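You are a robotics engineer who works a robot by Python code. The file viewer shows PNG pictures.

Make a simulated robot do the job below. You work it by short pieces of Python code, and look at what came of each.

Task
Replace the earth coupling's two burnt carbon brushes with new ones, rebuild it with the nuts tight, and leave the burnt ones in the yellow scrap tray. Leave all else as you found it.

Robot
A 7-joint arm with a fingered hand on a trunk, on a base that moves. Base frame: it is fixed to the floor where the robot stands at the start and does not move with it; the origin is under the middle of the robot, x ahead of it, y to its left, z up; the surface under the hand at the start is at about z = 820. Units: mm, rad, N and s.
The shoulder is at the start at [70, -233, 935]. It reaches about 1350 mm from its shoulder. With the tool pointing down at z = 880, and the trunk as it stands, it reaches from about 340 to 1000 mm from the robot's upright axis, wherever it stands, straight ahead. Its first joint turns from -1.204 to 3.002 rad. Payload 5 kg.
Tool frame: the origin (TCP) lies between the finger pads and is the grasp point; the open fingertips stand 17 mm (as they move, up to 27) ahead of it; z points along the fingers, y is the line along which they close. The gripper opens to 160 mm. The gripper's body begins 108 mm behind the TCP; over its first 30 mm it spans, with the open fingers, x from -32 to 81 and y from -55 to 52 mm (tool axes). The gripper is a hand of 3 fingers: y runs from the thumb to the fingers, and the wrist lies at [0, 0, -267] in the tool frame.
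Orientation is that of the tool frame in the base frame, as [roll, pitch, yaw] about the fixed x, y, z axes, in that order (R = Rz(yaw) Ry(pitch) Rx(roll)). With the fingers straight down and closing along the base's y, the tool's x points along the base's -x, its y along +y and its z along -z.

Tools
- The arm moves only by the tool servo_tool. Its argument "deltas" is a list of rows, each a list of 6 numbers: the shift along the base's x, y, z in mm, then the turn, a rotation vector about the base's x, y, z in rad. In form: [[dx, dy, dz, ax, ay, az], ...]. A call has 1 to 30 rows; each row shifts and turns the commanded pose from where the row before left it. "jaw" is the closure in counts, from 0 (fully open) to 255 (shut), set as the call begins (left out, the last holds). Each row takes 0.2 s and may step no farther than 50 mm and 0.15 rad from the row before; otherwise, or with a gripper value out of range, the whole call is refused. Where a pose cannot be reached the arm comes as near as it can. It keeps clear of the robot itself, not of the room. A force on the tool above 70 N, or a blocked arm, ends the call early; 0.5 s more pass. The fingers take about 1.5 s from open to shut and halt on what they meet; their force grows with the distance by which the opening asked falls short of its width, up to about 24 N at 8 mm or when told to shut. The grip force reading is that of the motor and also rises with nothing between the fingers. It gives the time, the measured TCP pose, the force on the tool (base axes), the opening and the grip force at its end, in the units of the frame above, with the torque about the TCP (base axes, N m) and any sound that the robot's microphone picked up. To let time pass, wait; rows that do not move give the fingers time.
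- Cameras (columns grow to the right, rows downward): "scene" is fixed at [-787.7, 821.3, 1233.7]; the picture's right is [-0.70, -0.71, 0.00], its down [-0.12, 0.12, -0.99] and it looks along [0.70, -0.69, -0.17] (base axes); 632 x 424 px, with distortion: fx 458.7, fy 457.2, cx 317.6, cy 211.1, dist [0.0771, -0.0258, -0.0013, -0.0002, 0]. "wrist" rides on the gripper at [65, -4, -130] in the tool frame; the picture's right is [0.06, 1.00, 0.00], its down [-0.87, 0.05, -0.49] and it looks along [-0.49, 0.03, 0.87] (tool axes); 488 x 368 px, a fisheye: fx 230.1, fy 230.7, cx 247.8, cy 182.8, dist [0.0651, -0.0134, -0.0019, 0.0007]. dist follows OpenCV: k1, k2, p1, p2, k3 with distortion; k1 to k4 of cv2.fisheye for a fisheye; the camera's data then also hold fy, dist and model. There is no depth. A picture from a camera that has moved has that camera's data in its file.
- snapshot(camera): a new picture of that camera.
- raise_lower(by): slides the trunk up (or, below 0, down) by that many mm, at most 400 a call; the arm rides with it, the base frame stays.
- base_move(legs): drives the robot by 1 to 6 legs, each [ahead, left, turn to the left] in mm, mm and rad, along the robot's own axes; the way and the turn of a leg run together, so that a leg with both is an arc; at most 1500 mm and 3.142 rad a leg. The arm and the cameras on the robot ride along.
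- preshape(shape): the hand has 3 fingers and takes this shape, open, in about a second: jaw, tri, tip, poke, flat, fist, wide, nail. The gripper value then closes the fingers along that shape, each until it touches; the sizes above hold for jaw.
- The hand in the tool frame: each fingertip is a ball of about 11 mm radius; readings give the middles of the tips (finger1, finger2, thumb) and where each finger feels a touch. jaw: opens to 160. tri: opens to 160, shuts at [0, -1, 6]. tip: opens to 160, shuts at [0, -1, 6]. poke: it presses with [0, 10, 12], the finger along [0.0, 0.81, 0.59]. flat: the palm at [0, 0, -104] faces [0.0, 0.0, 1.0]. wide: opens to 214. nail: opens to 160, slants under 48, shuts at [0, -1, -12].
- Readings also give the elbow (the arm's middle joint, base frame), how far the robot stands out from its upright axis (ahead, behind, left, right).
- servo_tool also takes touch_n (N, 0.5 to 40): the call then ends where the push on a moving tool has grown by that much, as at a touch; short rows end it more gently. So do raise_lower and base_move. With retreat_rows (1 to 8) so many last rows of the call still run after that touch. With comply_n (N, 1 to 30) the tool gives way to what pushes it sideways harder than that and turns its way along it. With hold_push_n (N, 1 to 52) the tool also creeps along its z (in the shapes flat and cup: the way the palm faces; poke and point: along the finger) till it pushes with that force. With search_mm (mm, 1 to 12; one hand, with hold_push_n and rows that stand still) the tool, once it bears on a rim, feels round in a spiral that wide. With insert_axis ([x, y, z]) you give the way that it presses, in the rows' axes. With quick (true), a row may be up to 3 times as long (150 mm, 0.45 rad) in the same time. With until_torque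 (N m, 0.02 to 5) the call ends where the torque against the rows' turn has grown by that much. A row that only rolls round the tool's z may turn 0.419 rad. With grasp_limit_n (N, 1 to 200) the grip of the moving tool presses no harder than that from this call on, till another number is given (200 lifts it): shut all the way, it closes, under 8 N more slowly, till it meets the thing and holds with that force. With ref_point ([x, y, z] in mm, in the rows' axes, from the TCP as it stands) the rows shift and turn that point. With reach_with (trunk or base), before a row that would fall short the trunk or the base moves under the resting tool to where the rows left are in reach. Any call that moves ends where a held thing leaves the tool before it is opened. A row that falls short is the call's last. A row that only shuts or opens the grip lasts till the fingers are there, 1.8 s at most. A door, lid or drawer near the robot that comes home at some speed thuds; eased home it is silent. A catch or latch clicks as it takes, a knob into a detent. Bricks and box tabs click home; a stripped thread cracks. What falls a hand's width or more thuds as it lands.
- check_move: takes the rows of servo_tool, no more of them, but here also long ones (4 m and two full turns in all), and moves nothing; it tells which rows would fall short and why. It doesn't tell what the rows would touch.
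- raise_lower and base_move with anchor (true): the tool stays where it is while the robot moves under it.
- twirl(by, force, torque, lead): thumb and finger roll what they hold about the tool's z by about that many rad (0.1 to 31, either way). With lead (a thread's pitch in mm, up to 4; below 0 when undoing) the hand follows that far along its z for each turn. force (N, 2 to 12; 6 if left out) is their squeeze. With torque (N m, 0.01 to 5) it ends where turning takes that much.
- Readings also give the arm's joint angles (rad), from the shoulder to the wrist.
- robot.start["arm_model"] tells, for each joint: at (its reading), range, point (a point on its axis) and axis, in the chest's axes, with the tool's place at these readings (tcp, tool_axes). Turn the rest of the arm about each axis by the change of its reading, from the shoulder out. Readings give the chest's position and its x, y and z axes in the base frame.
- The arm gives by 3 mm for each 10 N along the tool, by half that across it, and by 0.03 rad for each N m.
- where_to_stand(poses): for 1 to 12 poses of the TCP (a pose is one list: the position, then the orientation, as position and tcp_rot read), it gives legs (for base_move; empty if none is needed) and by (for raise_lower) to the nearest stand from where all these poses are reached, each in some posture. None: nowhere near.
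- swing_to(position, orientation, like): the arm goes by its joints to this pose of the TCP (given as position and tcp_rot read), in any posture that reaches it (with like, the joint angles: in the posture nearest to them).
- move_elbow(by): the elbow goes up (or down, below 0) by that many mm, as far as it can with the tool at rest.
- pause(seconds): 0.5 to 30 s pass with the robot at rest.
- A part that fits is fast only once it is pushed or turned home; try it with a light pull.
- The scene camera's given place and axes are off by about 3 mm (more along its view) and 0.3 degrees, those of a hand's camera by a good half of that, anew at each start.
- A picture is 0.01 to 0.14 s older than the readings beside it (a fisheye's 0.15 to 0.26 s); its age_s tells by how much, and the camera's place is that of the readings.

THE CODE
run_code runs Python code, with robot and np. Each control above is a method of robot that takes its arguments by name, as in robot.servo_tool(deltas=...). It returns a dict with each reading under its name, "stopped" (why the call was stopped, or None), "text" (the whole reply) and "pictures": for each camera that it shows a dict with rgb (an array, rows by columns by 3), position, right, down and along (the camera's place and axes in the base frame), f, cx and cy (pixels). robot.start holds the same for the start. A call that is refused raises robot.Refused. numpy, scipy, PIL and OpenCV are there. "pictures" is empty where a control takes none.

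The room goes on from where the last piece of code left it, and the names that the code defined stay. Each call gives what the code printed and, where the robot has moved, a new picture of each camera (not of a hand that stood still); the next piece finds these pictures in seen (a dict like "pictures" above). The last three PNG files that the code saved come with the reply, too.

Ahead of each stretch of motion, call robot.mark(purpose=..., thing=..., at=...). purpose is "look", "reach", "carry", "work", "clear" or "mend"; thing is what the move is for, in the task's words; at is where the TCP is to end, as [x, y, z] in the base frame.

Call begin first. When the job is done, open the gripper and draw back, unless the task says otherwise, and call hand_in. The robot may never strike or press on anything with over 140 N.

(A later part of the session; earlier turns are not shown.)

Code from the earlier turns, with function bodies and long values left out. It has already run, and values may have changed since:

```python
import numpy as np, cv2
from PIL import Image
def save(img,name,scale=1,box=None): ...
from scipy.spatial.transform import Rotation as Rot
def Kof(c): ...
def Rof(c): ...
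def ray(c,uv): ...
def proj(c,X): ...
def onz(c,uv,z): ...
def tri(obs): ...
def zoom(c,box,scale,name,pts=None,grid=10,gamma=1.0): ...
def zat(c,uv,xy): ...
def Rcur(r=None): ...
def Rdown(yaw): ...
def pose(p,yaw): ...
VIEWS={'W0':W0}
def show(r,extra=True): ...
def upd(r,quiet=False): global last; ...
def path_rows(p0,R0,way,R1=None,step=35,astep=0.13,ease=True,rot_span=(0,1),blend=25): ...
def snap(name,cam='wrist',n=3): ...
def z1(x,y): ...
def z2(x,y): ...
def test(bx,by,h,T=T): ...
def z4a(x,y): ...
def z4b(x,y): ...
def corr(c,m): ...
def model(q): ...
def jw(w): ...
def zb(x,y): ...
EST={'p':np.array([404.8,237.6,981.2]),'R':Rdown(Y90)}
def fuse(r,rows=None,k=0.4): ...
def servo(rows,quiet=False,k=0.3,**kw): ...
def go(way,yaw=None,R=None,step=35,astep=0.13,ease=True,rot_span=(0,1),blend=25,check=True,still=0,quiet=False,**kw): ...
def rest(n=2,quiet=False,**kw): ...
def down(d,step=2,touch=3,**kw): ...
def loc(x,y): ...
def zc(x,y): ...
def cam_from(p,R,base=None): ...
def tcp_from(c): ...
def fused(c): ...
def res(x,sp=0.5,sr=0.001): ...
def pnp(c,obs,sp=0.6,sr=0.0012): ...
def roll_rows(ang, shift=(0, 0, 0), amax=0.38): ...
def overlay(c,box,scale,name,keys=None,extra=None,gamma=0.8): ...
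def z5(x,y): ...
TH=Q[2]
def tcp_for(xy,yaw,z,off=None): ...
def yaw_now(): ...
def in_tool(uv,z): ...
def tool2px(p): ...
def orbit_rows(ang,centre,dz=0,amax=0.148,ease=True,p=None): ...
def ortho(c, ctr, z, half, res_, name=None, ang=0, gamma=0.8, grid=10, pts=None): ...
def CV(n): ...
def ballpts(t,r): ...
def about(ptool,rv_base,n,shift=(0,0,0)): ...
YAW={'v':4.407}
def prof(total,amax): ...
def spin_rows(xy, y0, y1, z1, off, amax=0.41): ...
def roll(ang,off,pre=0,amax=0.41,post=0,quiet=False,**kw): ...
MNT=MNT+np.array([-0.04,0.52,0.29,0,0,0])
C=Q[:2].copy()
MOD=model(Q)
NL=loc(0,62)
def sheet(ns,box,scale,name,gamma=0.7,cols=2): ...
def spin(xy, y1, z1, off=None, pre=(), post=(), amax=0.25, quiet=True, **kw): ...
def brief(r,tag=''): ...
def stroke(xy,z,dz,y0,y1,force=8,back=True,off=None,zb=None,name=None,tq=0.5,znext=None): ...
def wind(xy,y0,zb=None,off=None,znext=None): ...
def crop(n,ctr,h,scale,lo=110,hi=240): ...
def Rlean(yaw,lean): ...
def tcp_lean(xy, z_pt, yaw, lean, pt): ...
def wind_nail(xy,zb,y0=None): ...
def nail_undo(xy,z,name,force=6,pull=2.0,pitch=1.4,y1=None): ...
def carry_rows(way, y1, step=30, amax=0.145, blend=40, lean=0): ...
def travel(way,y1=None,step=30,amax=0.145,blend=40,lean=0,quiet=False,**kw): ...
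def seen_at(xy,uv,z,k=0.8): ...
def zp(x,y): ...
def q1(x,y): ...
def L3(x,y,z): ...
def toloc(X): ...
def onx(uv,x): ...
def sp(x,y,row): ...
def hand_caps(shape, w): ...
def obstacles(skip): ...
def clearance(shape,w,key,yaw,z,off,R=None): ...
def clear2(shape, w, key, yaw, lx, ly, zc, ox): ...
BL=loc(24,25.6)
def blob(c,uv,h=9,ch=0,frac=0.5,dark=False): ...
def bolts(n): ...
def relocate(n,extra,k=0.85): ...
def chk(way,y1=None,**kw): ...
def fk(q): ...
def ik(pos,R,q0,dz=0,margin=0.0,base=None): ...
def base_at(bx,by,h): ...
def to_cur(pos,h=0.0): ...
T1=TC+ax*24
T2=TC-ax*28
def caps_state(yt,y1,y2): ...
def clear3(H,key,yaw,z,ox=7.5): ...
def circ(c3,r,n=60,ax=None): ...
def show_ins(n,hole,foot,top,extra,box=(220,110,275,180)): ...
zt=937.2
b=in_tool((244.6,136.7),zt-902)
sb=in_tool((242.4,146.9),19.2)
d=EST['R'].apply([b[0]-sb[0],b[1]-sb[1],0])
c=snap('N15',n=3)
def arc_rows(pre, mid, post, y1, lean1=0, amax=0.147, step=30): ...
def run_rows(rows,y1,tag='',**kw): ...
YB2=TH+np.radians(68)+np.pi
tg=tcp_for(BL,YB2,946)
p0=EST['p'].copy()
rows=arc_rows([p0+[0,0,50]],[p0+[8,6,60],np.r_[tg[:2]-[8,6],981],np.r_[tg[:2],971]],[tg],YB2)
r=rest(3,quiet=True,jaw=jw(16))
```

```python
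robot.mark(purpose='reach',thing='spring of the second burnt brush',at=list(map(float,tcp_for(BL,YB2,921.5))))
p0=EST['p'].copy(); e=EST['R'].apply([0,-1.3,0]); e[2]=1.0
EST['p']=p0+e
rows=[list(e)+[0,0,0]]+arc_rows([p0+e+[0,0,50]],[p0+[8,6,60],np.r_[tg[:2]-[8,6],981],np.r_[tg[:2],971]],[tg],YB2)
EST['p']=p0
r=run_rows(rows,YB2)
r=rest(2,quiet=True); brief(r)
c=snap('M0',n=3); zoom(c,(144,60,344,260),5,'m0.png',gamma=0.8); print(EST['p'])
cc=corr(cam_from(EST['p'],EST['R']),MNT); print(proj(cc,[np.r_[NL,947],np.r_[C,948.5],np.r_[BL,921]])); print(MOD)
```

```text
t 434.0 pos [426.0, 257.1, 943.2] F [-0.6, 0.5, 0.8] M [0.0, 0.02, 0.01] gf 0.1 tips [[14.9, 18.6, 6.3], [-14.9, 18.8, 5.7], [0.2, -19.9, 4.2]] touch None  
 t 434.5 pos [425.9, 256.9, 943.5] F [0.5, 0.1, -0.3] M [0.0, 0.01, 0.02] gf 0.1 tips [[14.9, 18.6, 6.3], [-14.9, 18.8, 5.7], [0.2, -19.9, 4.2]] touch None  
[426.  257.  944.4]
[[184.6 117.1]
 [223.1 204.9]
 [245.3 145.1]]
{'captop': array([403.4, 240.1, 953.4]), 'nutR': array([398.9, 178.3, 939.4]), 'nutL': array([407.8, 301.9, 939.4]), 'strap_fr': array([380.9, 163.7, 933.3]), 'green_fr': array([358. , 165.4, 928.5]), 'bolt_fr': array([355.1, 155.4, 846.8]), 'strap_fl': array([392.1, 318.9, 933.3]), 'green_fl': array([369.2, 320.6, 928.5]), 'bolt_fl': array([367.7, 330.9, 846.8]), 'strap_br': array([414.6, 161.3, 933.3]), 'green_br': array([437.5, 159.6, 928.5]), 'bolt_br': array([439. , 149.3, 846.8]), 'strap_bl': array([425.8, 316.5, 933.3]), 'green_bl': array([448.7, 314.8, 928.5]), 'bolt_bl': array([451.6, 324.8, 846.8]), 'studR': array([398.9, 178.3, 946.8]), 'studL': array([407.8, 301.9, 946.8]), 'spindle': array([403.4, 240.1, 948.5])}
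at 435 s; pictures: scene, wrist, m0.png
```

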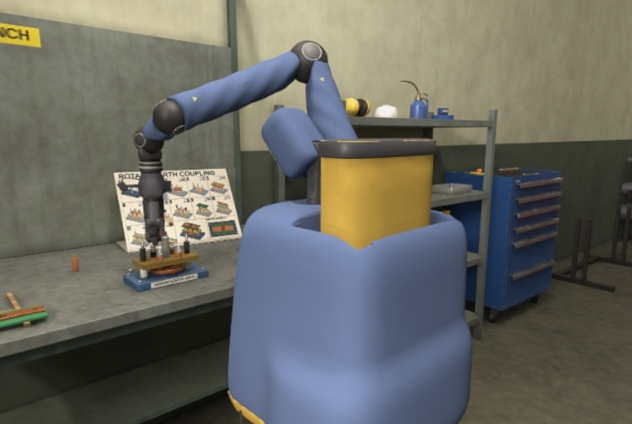

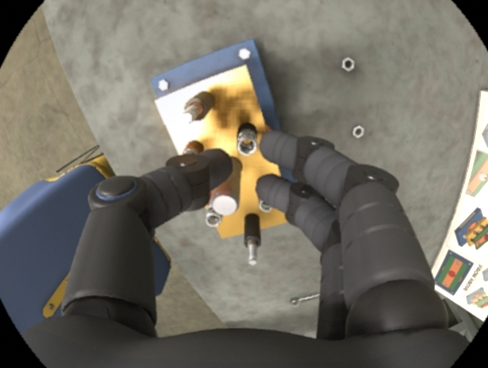

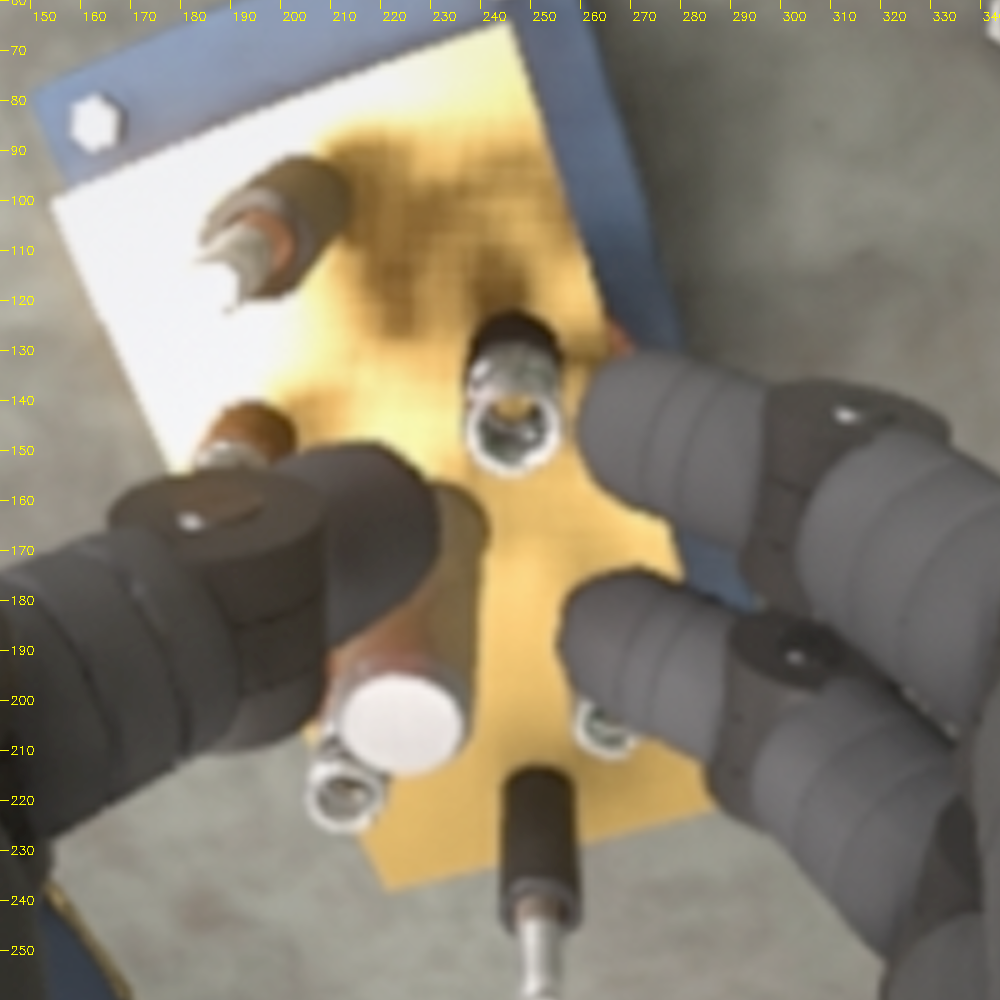

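```python
cc=relocate('M0',[('spindle',(224.2,204.6))])
pt=in_tool((246.6,146.2),EST['p'][2]-921); print(pt, EST['p']+EST['R'].apply(pt), BL)
d=EST['R'].apply([pt[0]-7.3,pt[1]+0.0,0]); tg=EST['p']+d; tg[2]=921.8
r=go([np.r_[tg[:2],940],tg],yaw=YB2,step=7,blend=3,still=2,quiet=True,touch_n=3); brief(r)
c=snap('M1',n=2); zoom(c,(194,100,304,220),7,'m1.png',gamma=0.8,pts=tool2px([[7.5,-0.4,EST['p'][2]-921]])); print(EST['p'])
```

```text
[('bolt_fl', [162.7, 84.8]), ('bolt_bl', [243.8, 53.3])]
pnp rms px 0.22 tcp [425.6 257.4 944.8]
est was [426.  257.  944.4] rot err [0.0001, -0.0002, 0.0001]
[ 6.7  0.7 23.7] [429.2 263.  921. ] [429.1 263.9]
 t 436.0 pos [426.4, 254.8, 922.5] F [-0.3, 0.3, -0.5] M [0.05, -0.01, 0.01] gf 0.0 tips [[14.9, 18.6, 6.3], [-14.9, 18.8, 5.7], [0.2, -19.9, 4.2]] touch None  
[426.1 256.  922. ]
at 436 s; pictures: scene, wrist, m1.png
```

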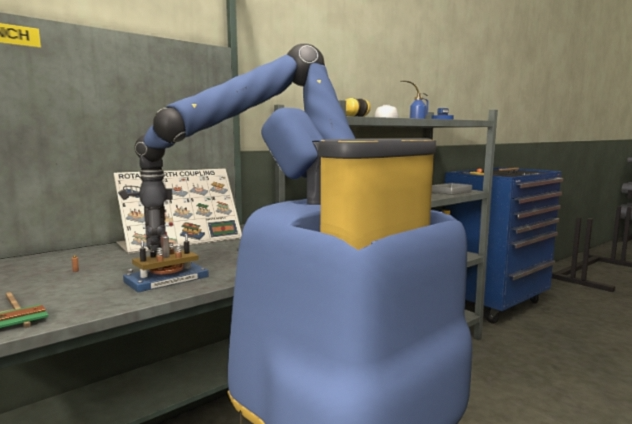

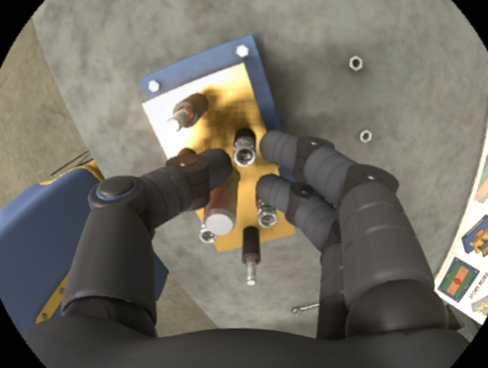

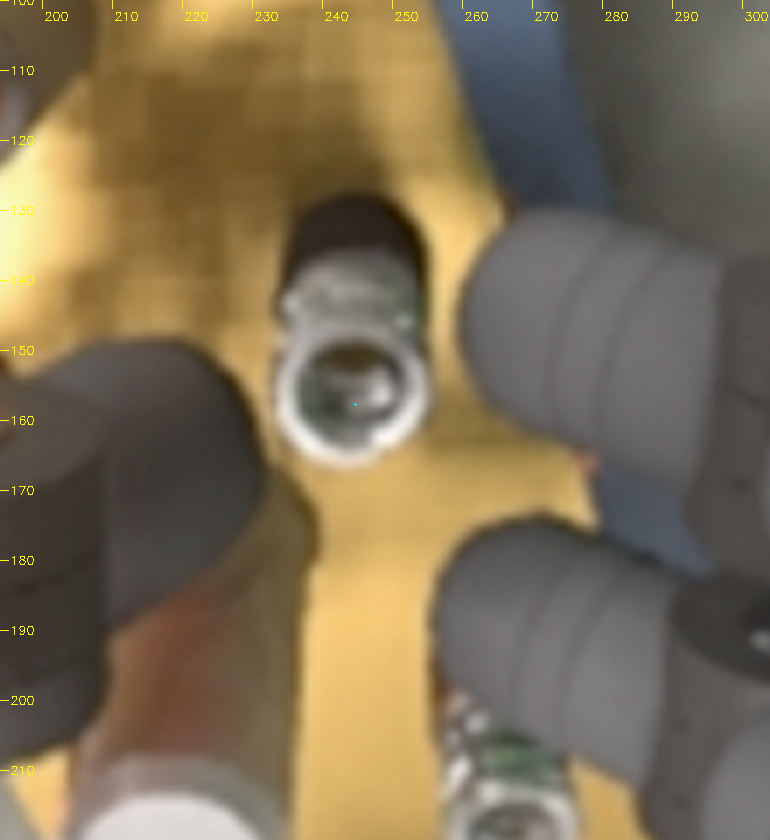

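```python
r=rest(5,quiet=True,jaw=255,grasp_limit_n=4.5); brief(r)
if not (r.get('touch') and r['touch'][0] and r['touch'][2]): r=rest(3,quiet=True); brief(r)
snap('M2',n=2)
assert r.get('touch') and r['touch'][0] and r['touch'][2]
SPOT2=np.array([515.,372.])
tg=tcp_for(SPOT2,YB2,846)
robot.mark(purpose='carry',thing='spring of the second burnt brush',at=list(map(float,tcp_for(SPOT2,YB2,839.5))))
r=servo([[0,0,3,0,0,0],[0,0,5,0,0,0],[0,0,6,0,0,0]],True); brief(r)
snap('M3',n=2)
sheet(['M2','M3'],(204,110,294,200),7,'s.png')
```

```text
t 437.4 pos [426.4, 254.8, 922.5] F [-0.5, 0.1, 0.8] M [-0.01, 0.01, 0.0] gf 2.5 tips [[15.1, 14.6, 7.8], [-15.5, 8.9, 5.3], [0.1, -16.2, 5.0]] touch [[12.8, 5.7, 5.4], None, [6.2, -7.7, 5.0]]  
 t 438.4 pos [425.4, 255.7, 935.2] F [0.8, -0.7, -0.2] M [-0.02, 0.02, 0.01] gf 2.9 tips [[15.1, 14.6, 7.8], [-15.5, 8.9, 5.3], [0.1, -16.2, 5.0]] touch [[13.2, 6.2, 5.4], None, [5.8, -7.0, 5.0]]
at 438 s; pictures: scene, wrist, s.png
```

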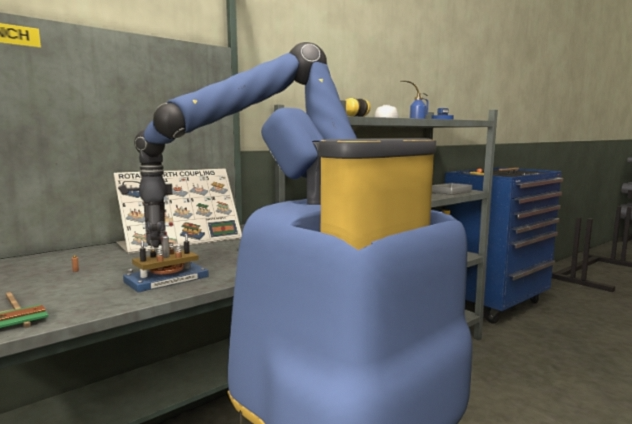

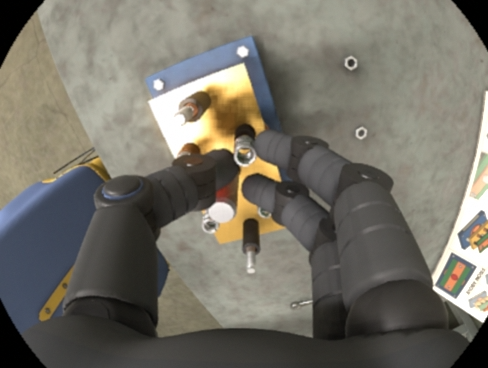

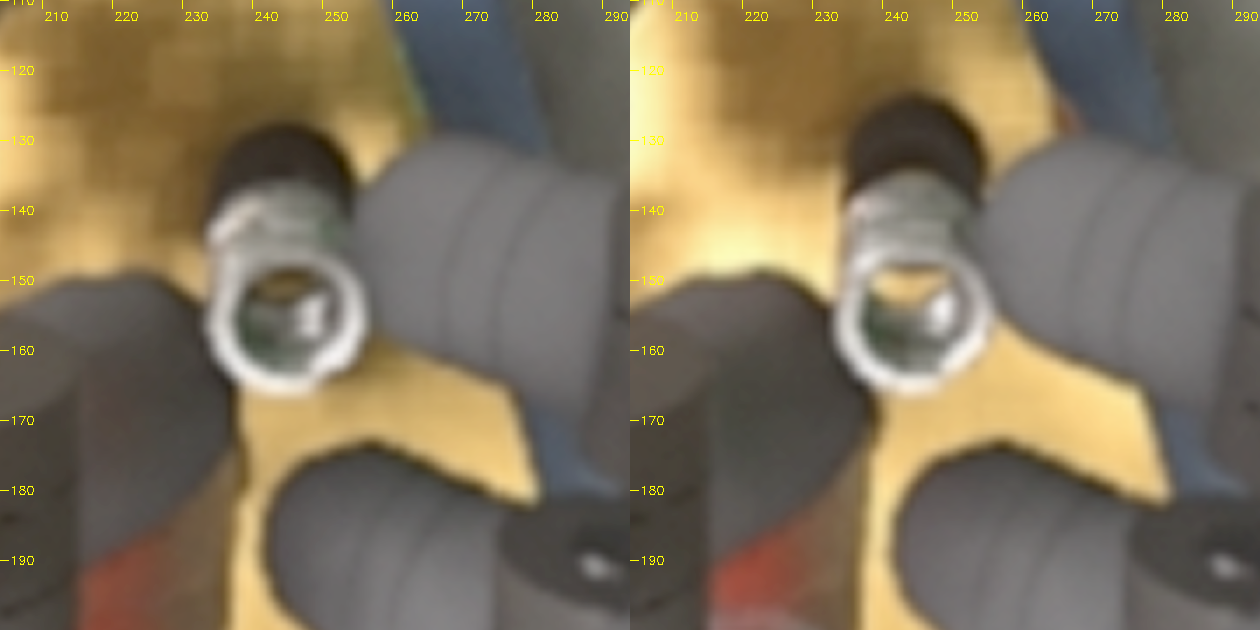

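```python
p0=EST['p'].copy()
r=travel([p0+[0,0,40],[490,320,970],np.r_[tg[:2],915],tg],step=24,blend=18)
r=rest(2,quiet=True); brief(r)
snap('M4',n=2)
assert r.get('touch') and r['touch'][0] and r['touch'][2]
sheet(['M3','M4'],(204,110,294,200),7,'s.png'); print(EST['p'])
```

```text
travel t 441.7 pos [511.0, 365.8, 845.4] F [0.3, -0.3, 0.3] M [-0.01, -0.02, 0.02] gf 4.6 tips [[15.2, 14.2, 6.0], [-15.2, 7.4, 4.3], [0.1, -16.2, 5.0]] touch [[12.9, 5.7, 5.5], None, [6.1, -8.2, 5.2]]  
 t 442.2 pos [511.3, 366.1, 845.0] F [-0.6, -0.2, 0.1] M [0.01, 0.02, -0.02] gf 5.2 tips [[15.2, 14.2, 6.0], [-15.2, 7.4, 4.3], [0.1, -16.2, 5.0]] touch [[12.5, 6.3, 5.9], None, [6.3, -8.2, 4.7]]  
[511.5 365.6 845.5]
at 442 s; pictures: scene, wrist, s.png
```

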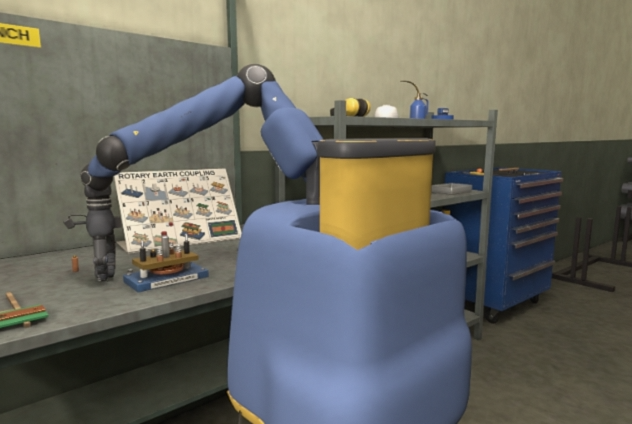

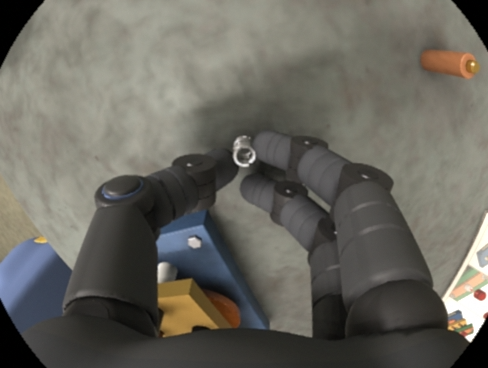

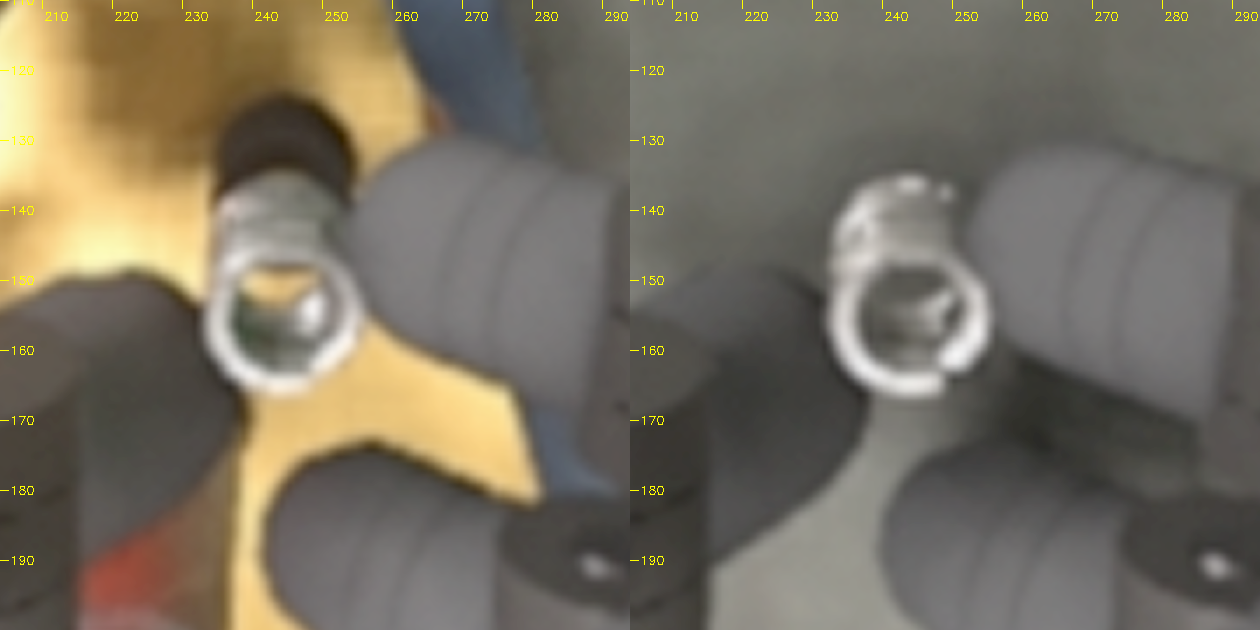

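```python
r=servo([[0,0,-1.5,0,0,0]]*2+[[0,0,-1.0,0,0,0]]*5,True,touch_n=1.5); brief(r)
r=rest(2,quiet=True); brief(r); print(r.get('mean force'))
snap('M5',n=2); sheet(['M4','M5'],(204,110,294,200),7,'s.png'); print(EST['p'])
```

```text
t 444.1 pos [512.1, 366.4, 839.1] F [-0.6, 0.3, 0.4] M [-0.01, 0.0, 0.01] gf 4.9 tips [[15.2, 14.2, 6.0], [-15.2, 7.4, 4.3], [0.1, -16.2, 5.0]] touch [[12.4, 6.3, 6.4], None, [5.9, -8.1, 5.1]] stopped in row 7: the force on the tool changed by as much as was asked; the commanded pose now lies on the row's line, as far along as the tool got 
 t 444.5 pos [512.1, 366.4, 839.1] F [0.3, 0.3, 1.0] M [-0.02, -0.03, 0.03] gf 4.3 tips [[15.2, 14.2, 6.0], [-15.2, 7.4, 4.3], [0.1, -16.2, 5.0]] touch [[12.6, 6.7, 6.2], None, [6.2, -7.8, 5.0]]  
[-0.23, -0.28, 0.73]
[512.1 366.4 839.1]
at 445 s; pictures: scene, wrist, s.png
```

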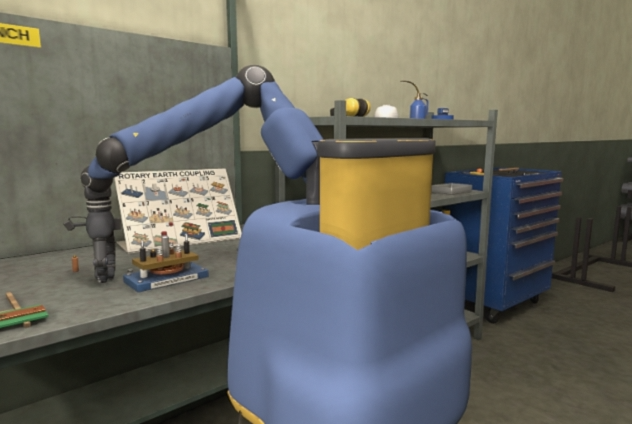

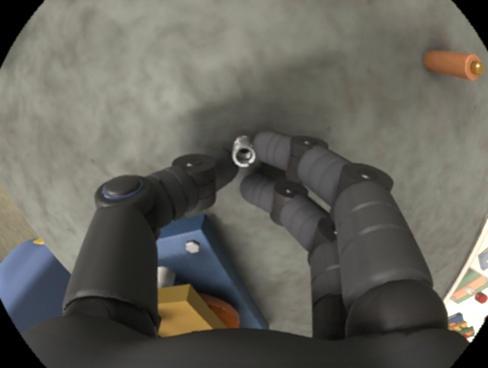

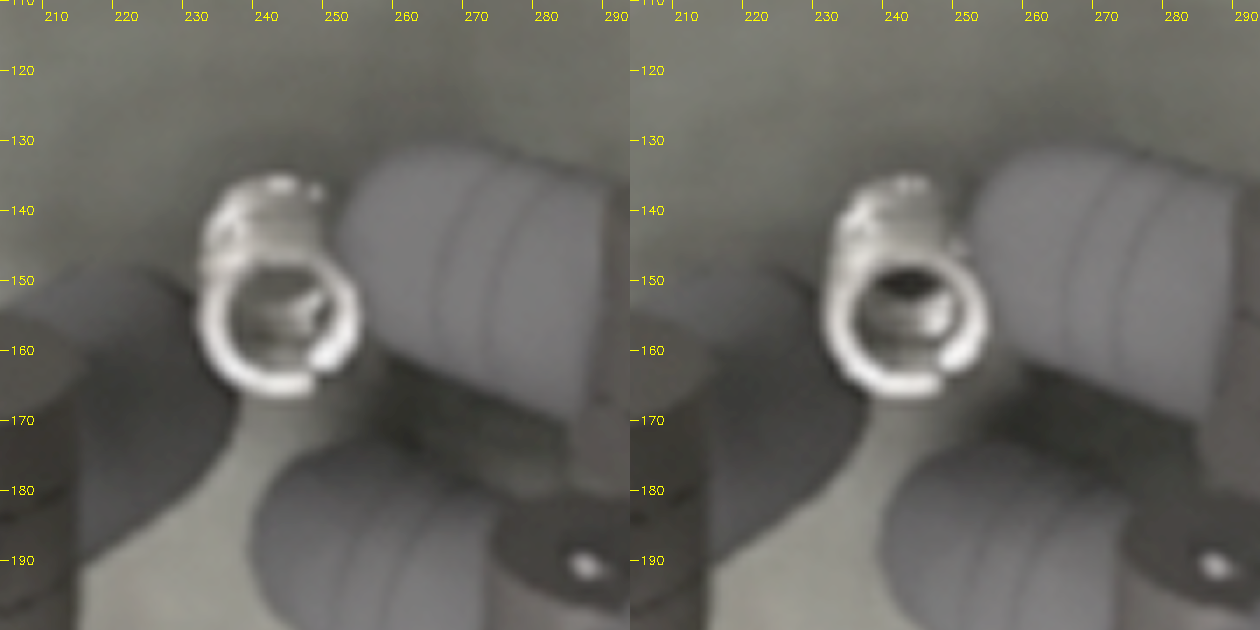

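```python
SPR2_TCP=EST['p'].copy()
robot.mark(purpose='clear',thing='spring of the second burnt brush',at=list(map(float,SPR2_TCP+[0,0,35])))
r=rest(3,quiet=True,jaw=jw(21)); brief(r)
snap('M6',n=2)
r=servo([[0,0,6,0,0,0],[0,0,13,0,0,0],[0,0,20,0,0,0]],True)
robot.mark(purpose='reach',thing='second burnt brush',at=list(map(float,tcp_for(BL,YB2,907))))
tg=tcp_for(BL,YB2,926); p0=EST['p'].copy()
r=travel([p0+[0,0,40],[488,318,972],np.r_[tg[:2],972],tg],step=26,blend=16,jaw=jw(16.5))
r=rest(2,quiet=True); brief(r)
c=snap('M7',n=3); zoom(c,(164,90,304,230),7,'m7.png',gamma=0.8,pts=tool2px([[7.5,-0.4,EST['p'][2]-909.5]])); print(EST['p'])
zoom(VIEWS['M6'],(194,100,304,220),5,'m6.png',gamma=0.8)
```

```text
t 446.1 pos [512.1, 366.4, 838.9] F [0.5, 1.2, 0.8] M [0.02, -0.01, 0.04] gf 0.1 tips [[15.3, 21.2, 5.8], [-15.0, 20.4, 6.0], [-0.3, -21.9, 5.5]] touch None  
travel t 450.1 pos [426.5, 253.5, 926.6] F [-0.2, 0.0, -0.4] M [0.0, -0.01, -0.05] gf 0.0 tips [[14.1, 18.7, 7.3], [-14.8, 19.0, 7.2], [-0.1, -20.5, 4.9]] touch None  
 t 450.5 pos [426.7, 253.7, 926.7] F [-0.6, 0.6, -0.3] M [0.0, 0.02, 0.02] gf 0.0 tips [[14.1, 18.7, 7.3], [-14.8, 19.0, 7.2], [-0.1, -20.5, 4.9]] touch None  
[426.6 253.6 926.6]
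at 451 s; pictures: scene, wrist, m7.png, m6.png
```

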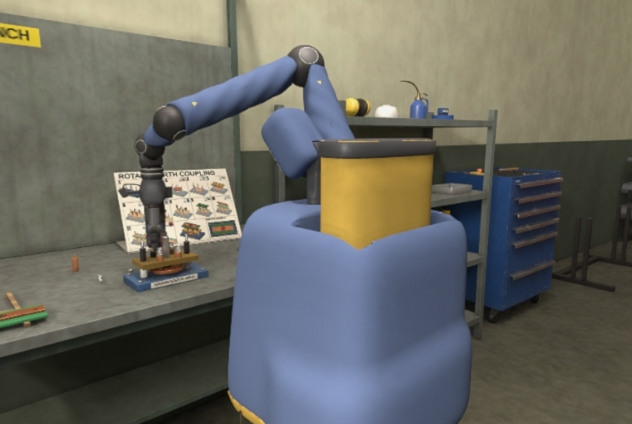

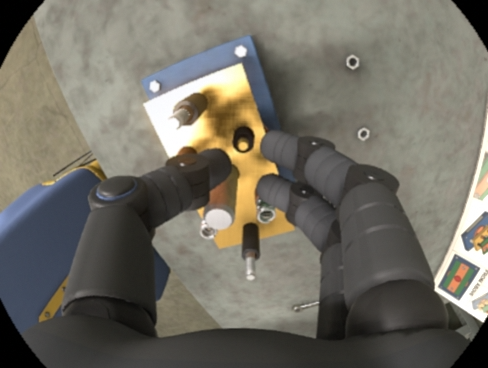

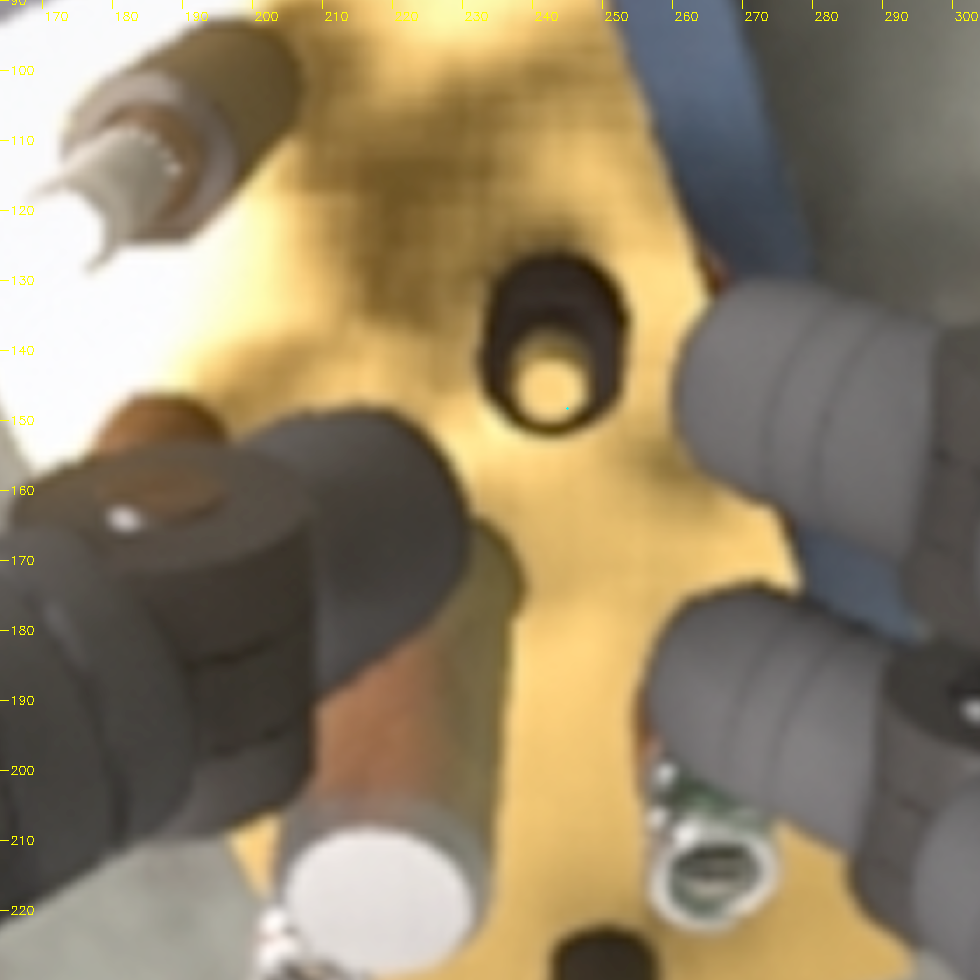

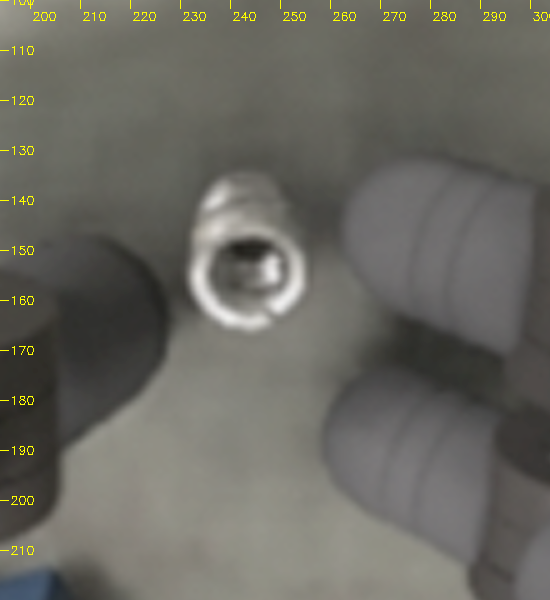

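```python
cc=relocate('M7',[('spindle',(218.0,218.6))])
pt=in_tool((242.6,145.6),EST['p'][2]-909.5); print(pt, EST['p']+EST['R'].apply(pt), BL)
d=EST['R'].apply([pt[0]-7.2,pt[1]+0.0,0]); tg=EST['p']+d; tg[2]=907.6
r=go([np.r_[tg[:2],921],tg],yaw=YB2,step=5,blend=3,still=2,quiet=True,touch_n=3); brief(r)
c=snap('M8',n=2); sheet(['R8','M8'],(194,110,304,220),6,'s.png'); print(EST['p'])
```

```text
[('bolt_fl', [153.9, 86.1]), ('bolt_bl', [240.2, 50.9])]
pnp rms px 0.28 tcp [427.3 255.  927.9]
est was [426.6 253.6 926.6] rot err [0.0004, 0.0003, -0.0035]
[ 9.  -2.2 18.2] [429.2 263.8 909.5] [429.1 263.9]
 t 452.3 pos [425.7, 258.9, 907.7] F [0.5, -0.1, 0.5] M [-0.01, 0.01, 0.01] gf 0.1 tips [[14.1, 18.7, 7.3], [-14.8, 19.0, 7.2], [-0.1, -20.5, 4.9]] touch [None, None, [-8.3, -43.4, -15.2]]  
[425.9 257.8 907.6]
at 452 s; pictures: scene, wrist, s.png
```

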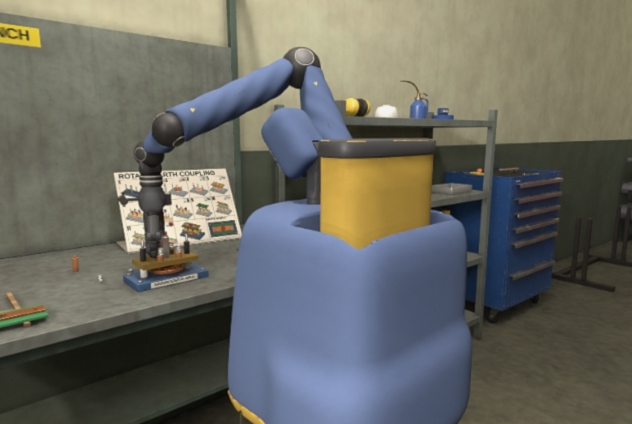

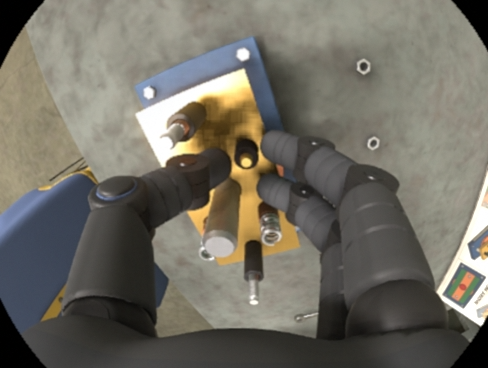

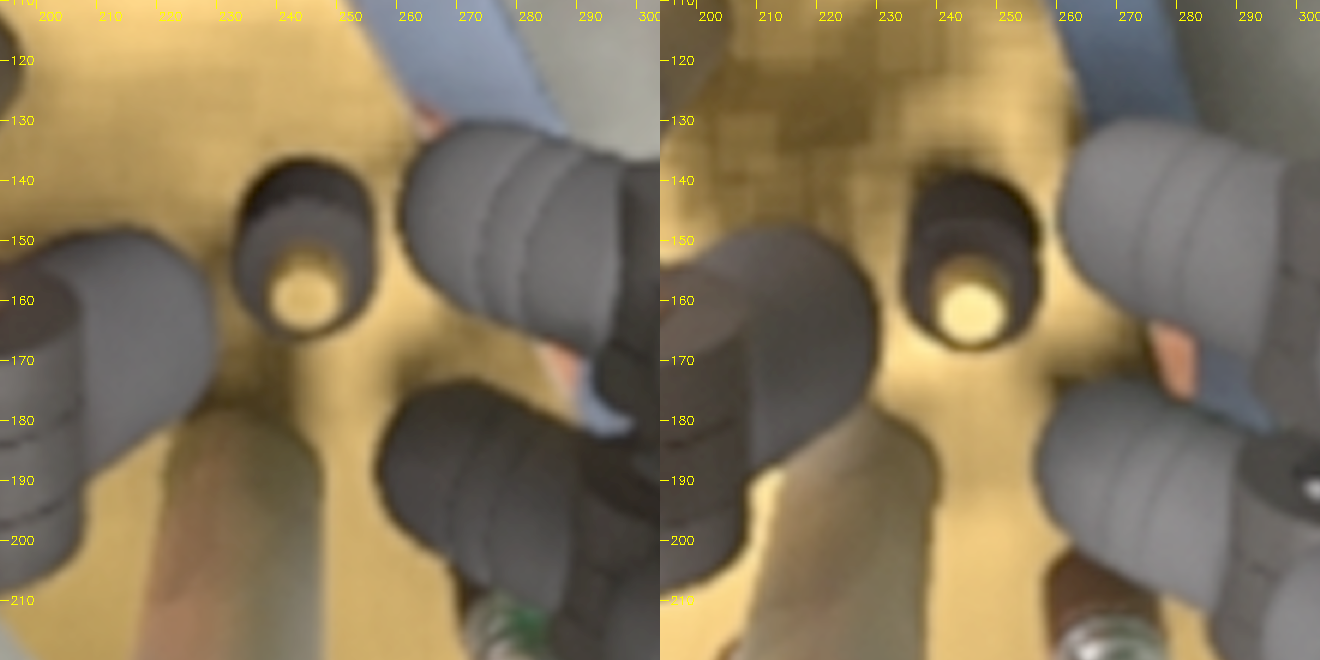

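```python
r=rest(5,quiet=True,jaw=255,grasp_limit_n=7); brief(r)
c=snap('M9',n=2); sheet(['R9','M9'],(194,110,304,220),6,'s.png'); print(EST['p'], r.get('mean force'))
```

```text
t 453.7 pos [425.6, 259.0, 907.8] F [-0.4, 0.9, 1.1] M [0.0, 0.01, 0.01] gf 7.3 tips [[14.5, 15.5, 6.6], [-15.9, 6.4, 5.0], [-0.1, -13.7, 4.7]] touch [[9.6, 8.9, 6.6], None, [2.2, -4.4, 6.9]]  
[425.8 258.2 907.7] [-0.08, 0.26, 0.37]
at 454 s; pictures: scene, wrist, s.png
```

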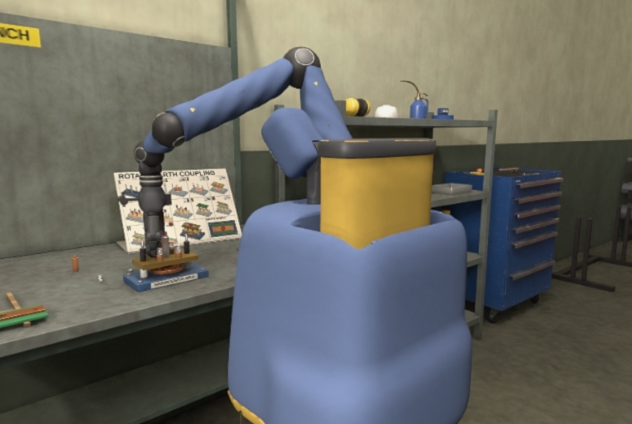

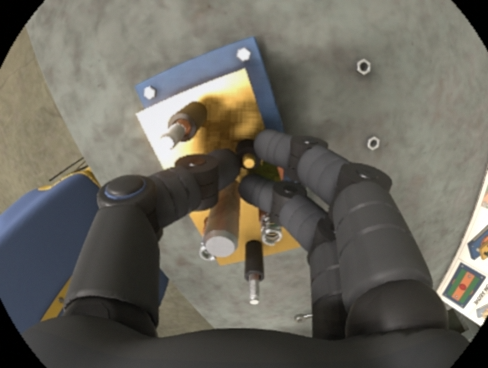

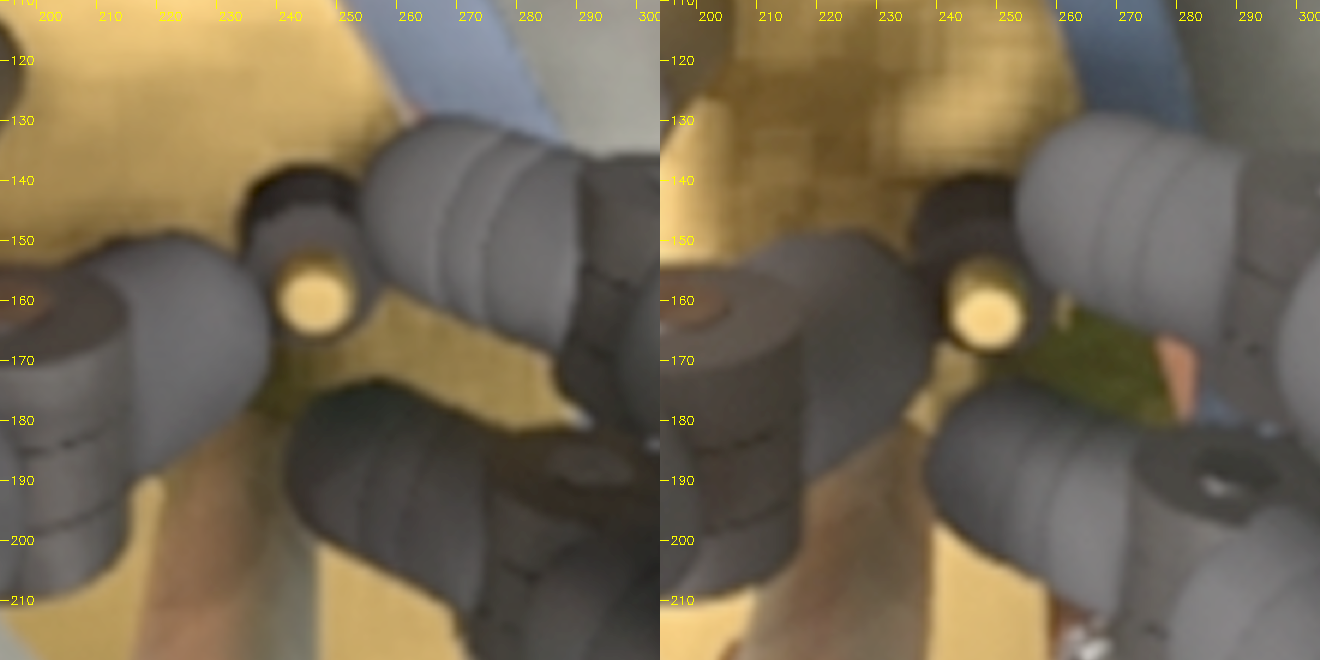

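```python
robot.mark(purpose='carry',thing='second burnt brush',at=[571.,-218.,871.])
r=servo([[0,0,2,0,0,0],[0,0,4,0,0,0],[0,0,6,0,0,0],[0,0,8,0,0,0],[0,0,9,0,0,0],[0,0,8,0,0,0]],True,touch_n=5); brief(r)
c=snap('M10',n=2); zoom(c,(194,100,304,220),6,'m10.png',gamma=0.7)
Image.fromarray(cv2.resize(np.hstack([VIEWS['T0']['rgb'],VIEWS['T2']['rgb']]),None,fx=1.6,fy=1.6,interpolation=cv2.INTER_CUBIC)).save('t.png')
print(VIEWS['T2']['tcp'],T1,T2)
for y in (3.9,3.7,3.4):
    tg=tcp_for(T2,y,935); p0=EST['p'].copy()
    rows=carry_rows(np.array([[p0[0],p0[1],1003],[480,150,1003],[560,-150,960],tg]),y,36,0.145,30,0)
    print(y,len(rows),robot.check_move(deltas=[list(map(float,x)) for x in rows+[[0,0,-66,0,0,0]]])['text'])
```

```text
t 455.9 pos [427.4, 259.3, 944.0] F [0.5, 0.5, -0.2] M [0.0, 0.0, -0.04] gf 6.8 tips [[14.5, 15.5, 6.6], [-15.9, 6.4, 5.0], [-0.1, -13.7, 4.7]] touch [[9.8, 9.2, 7.3], None, [2.1, -4.9, 7.3]]  
[ 585.4 -263.5  870.7] [ 581.9 -269.2] [ 571.  -218.4]
3.9 20 every row is in reach
fingertips at the last pose, as now bent (base frame): [[585.0, -223.0, 862.0], [558.0, -238.0, 863.0], [555.0, -213.0, 863.0]]
3.7 20 every row is in reach
fingertips at the last pose, as now bent (base frame): [[584.0, -227.0, 862.0], [554.0, -236.0, 863.0], [556.0, -210.0, 863.0]]
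3.4 20 every row is in reach
fingertips at the last pose, as now bent (base frame): [[581.0, -230.0, 861.0], [550.0, -230.0, 863.0], [559.0, -206.0, 863.0]]
at 456 s; pictures: scene, wrist, m10.png, t.png
```

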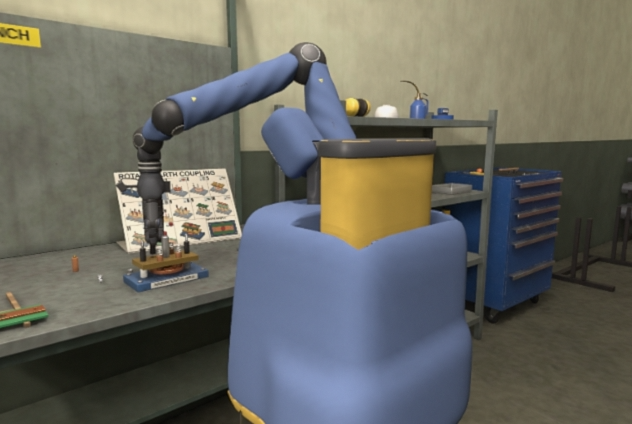

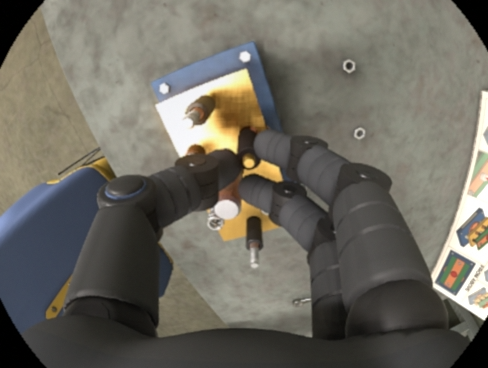

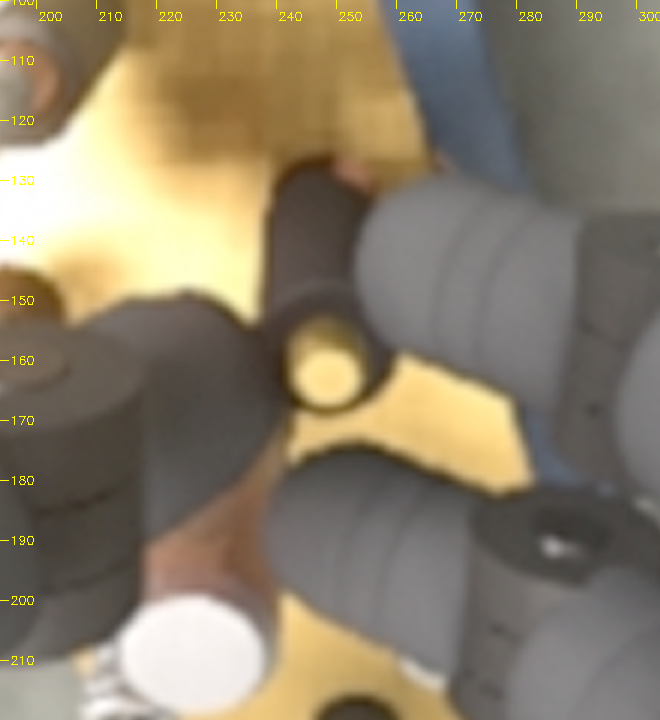

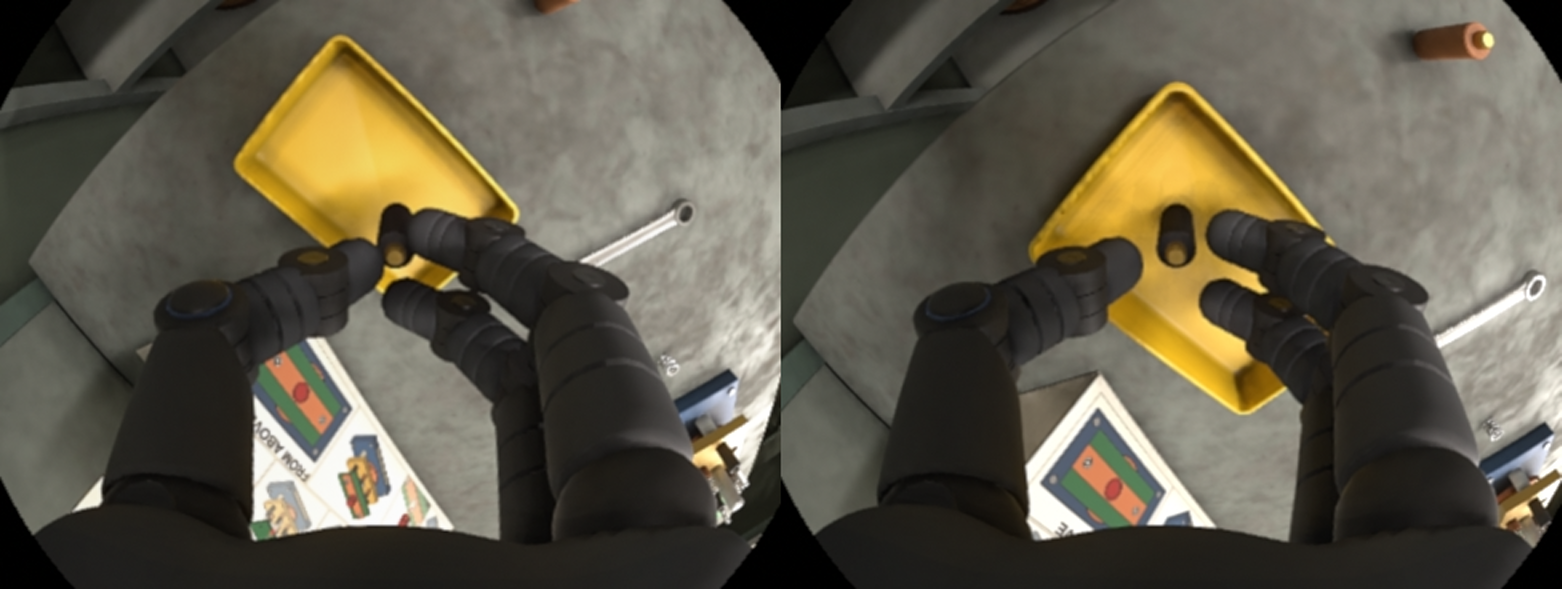

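```python
c=CV('T2')
print('board corner',onz(c,[(1098/1.6-488,373/1.6)],822))
print('tray corners',onz(c,[(1175/1.6-488,83/1.6),(1029/1.6-488,250/1.6),(1243/1.6-488,413/1.6)],856))
s=VIEWS['SC9']
print('board bottom',onz(s,[(254/2,503/2),(486/2,476/2)],824))
for x in (700,740,780,820):
    d=ray(s,[(228/2,346/2),(452/2,337/2)]); t=(x-s['position'][0])/d[:,0]; print(x,(s['position']+d*t[:,None]).round(0).tolist())
```

```text
board corner [[ 681.7 -209.7  822. ]]
tray corners [[ 546.1 -321.4  856. ]
 [ 637.1 -301.9  856. ]
 [ 606.6 -159.6  856. ]]
board bottom [[ 770.8  206.3  824. ]
 [ 659.1 -192.1  824. ]]
700 [[700.0, 256.0, 1101.0], [700.0, -153.0, 1094.0]]
740 [[740.0, 240.0, 1098.0], [740.0, -179.0, 1091.0]]
780 [[780.0, 225.0, 1094.0], [780.0, -205.0, 1087.0]]
820 [[820.0, 210.0, 1091.0], [820.0, -232.0, 1083.0]]
at 456 s; pictures: none, as the robot has not moved
```

```python
T2=np.array([570.5,-216.5]); y=3.6
tg=tcp_for(T2,y,886,[5.9,2,0]); p0=EST['p'].copy()
r=travel([[p0[0],p0[1],1005],[480,150,1005],[555,-150,965],np.r_[tg[:2],935],tg],y,step=32,blend=22)
r=rest(2,quiet=True); brief(r)
c=snap('M11',n=2); zoom(c,(124,40,374,290),4,'m11.png',gamma=0.8); print(EST['p'])
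```

```text
travel t 461.1 pos [563.3, -216.6, 884.8] F [-0.8, 0.6, 0.7] M [0.0, -0.01, -0.03] gf 7.3 tips [[14.5, 15.5, 6.6], [-14.6, 5.9, 4.7], [-0.1, -13.7, 4.7]] touch [[10.0, 9.2, 6.4], None, [1.7, -4.9, 6.5]]  
 t 462.4 pos [562.8, -215.8, 885.1] F [0.1, 0.0, -1.1] M [-0.01, -0.01, 0.02] gf 7.1 tips [[14.5, 15.5, 6.6], [-14.6, 5.9, 4.7], [-0.1, -13.7, 4.7]] touch [[9.6, 8.7, 7.5], None, [1.5, -5.5, 7.7]]  
[ 563.5 -216.6  885.4]
at 462 s; pictures: scene, wrist, m11.png
```

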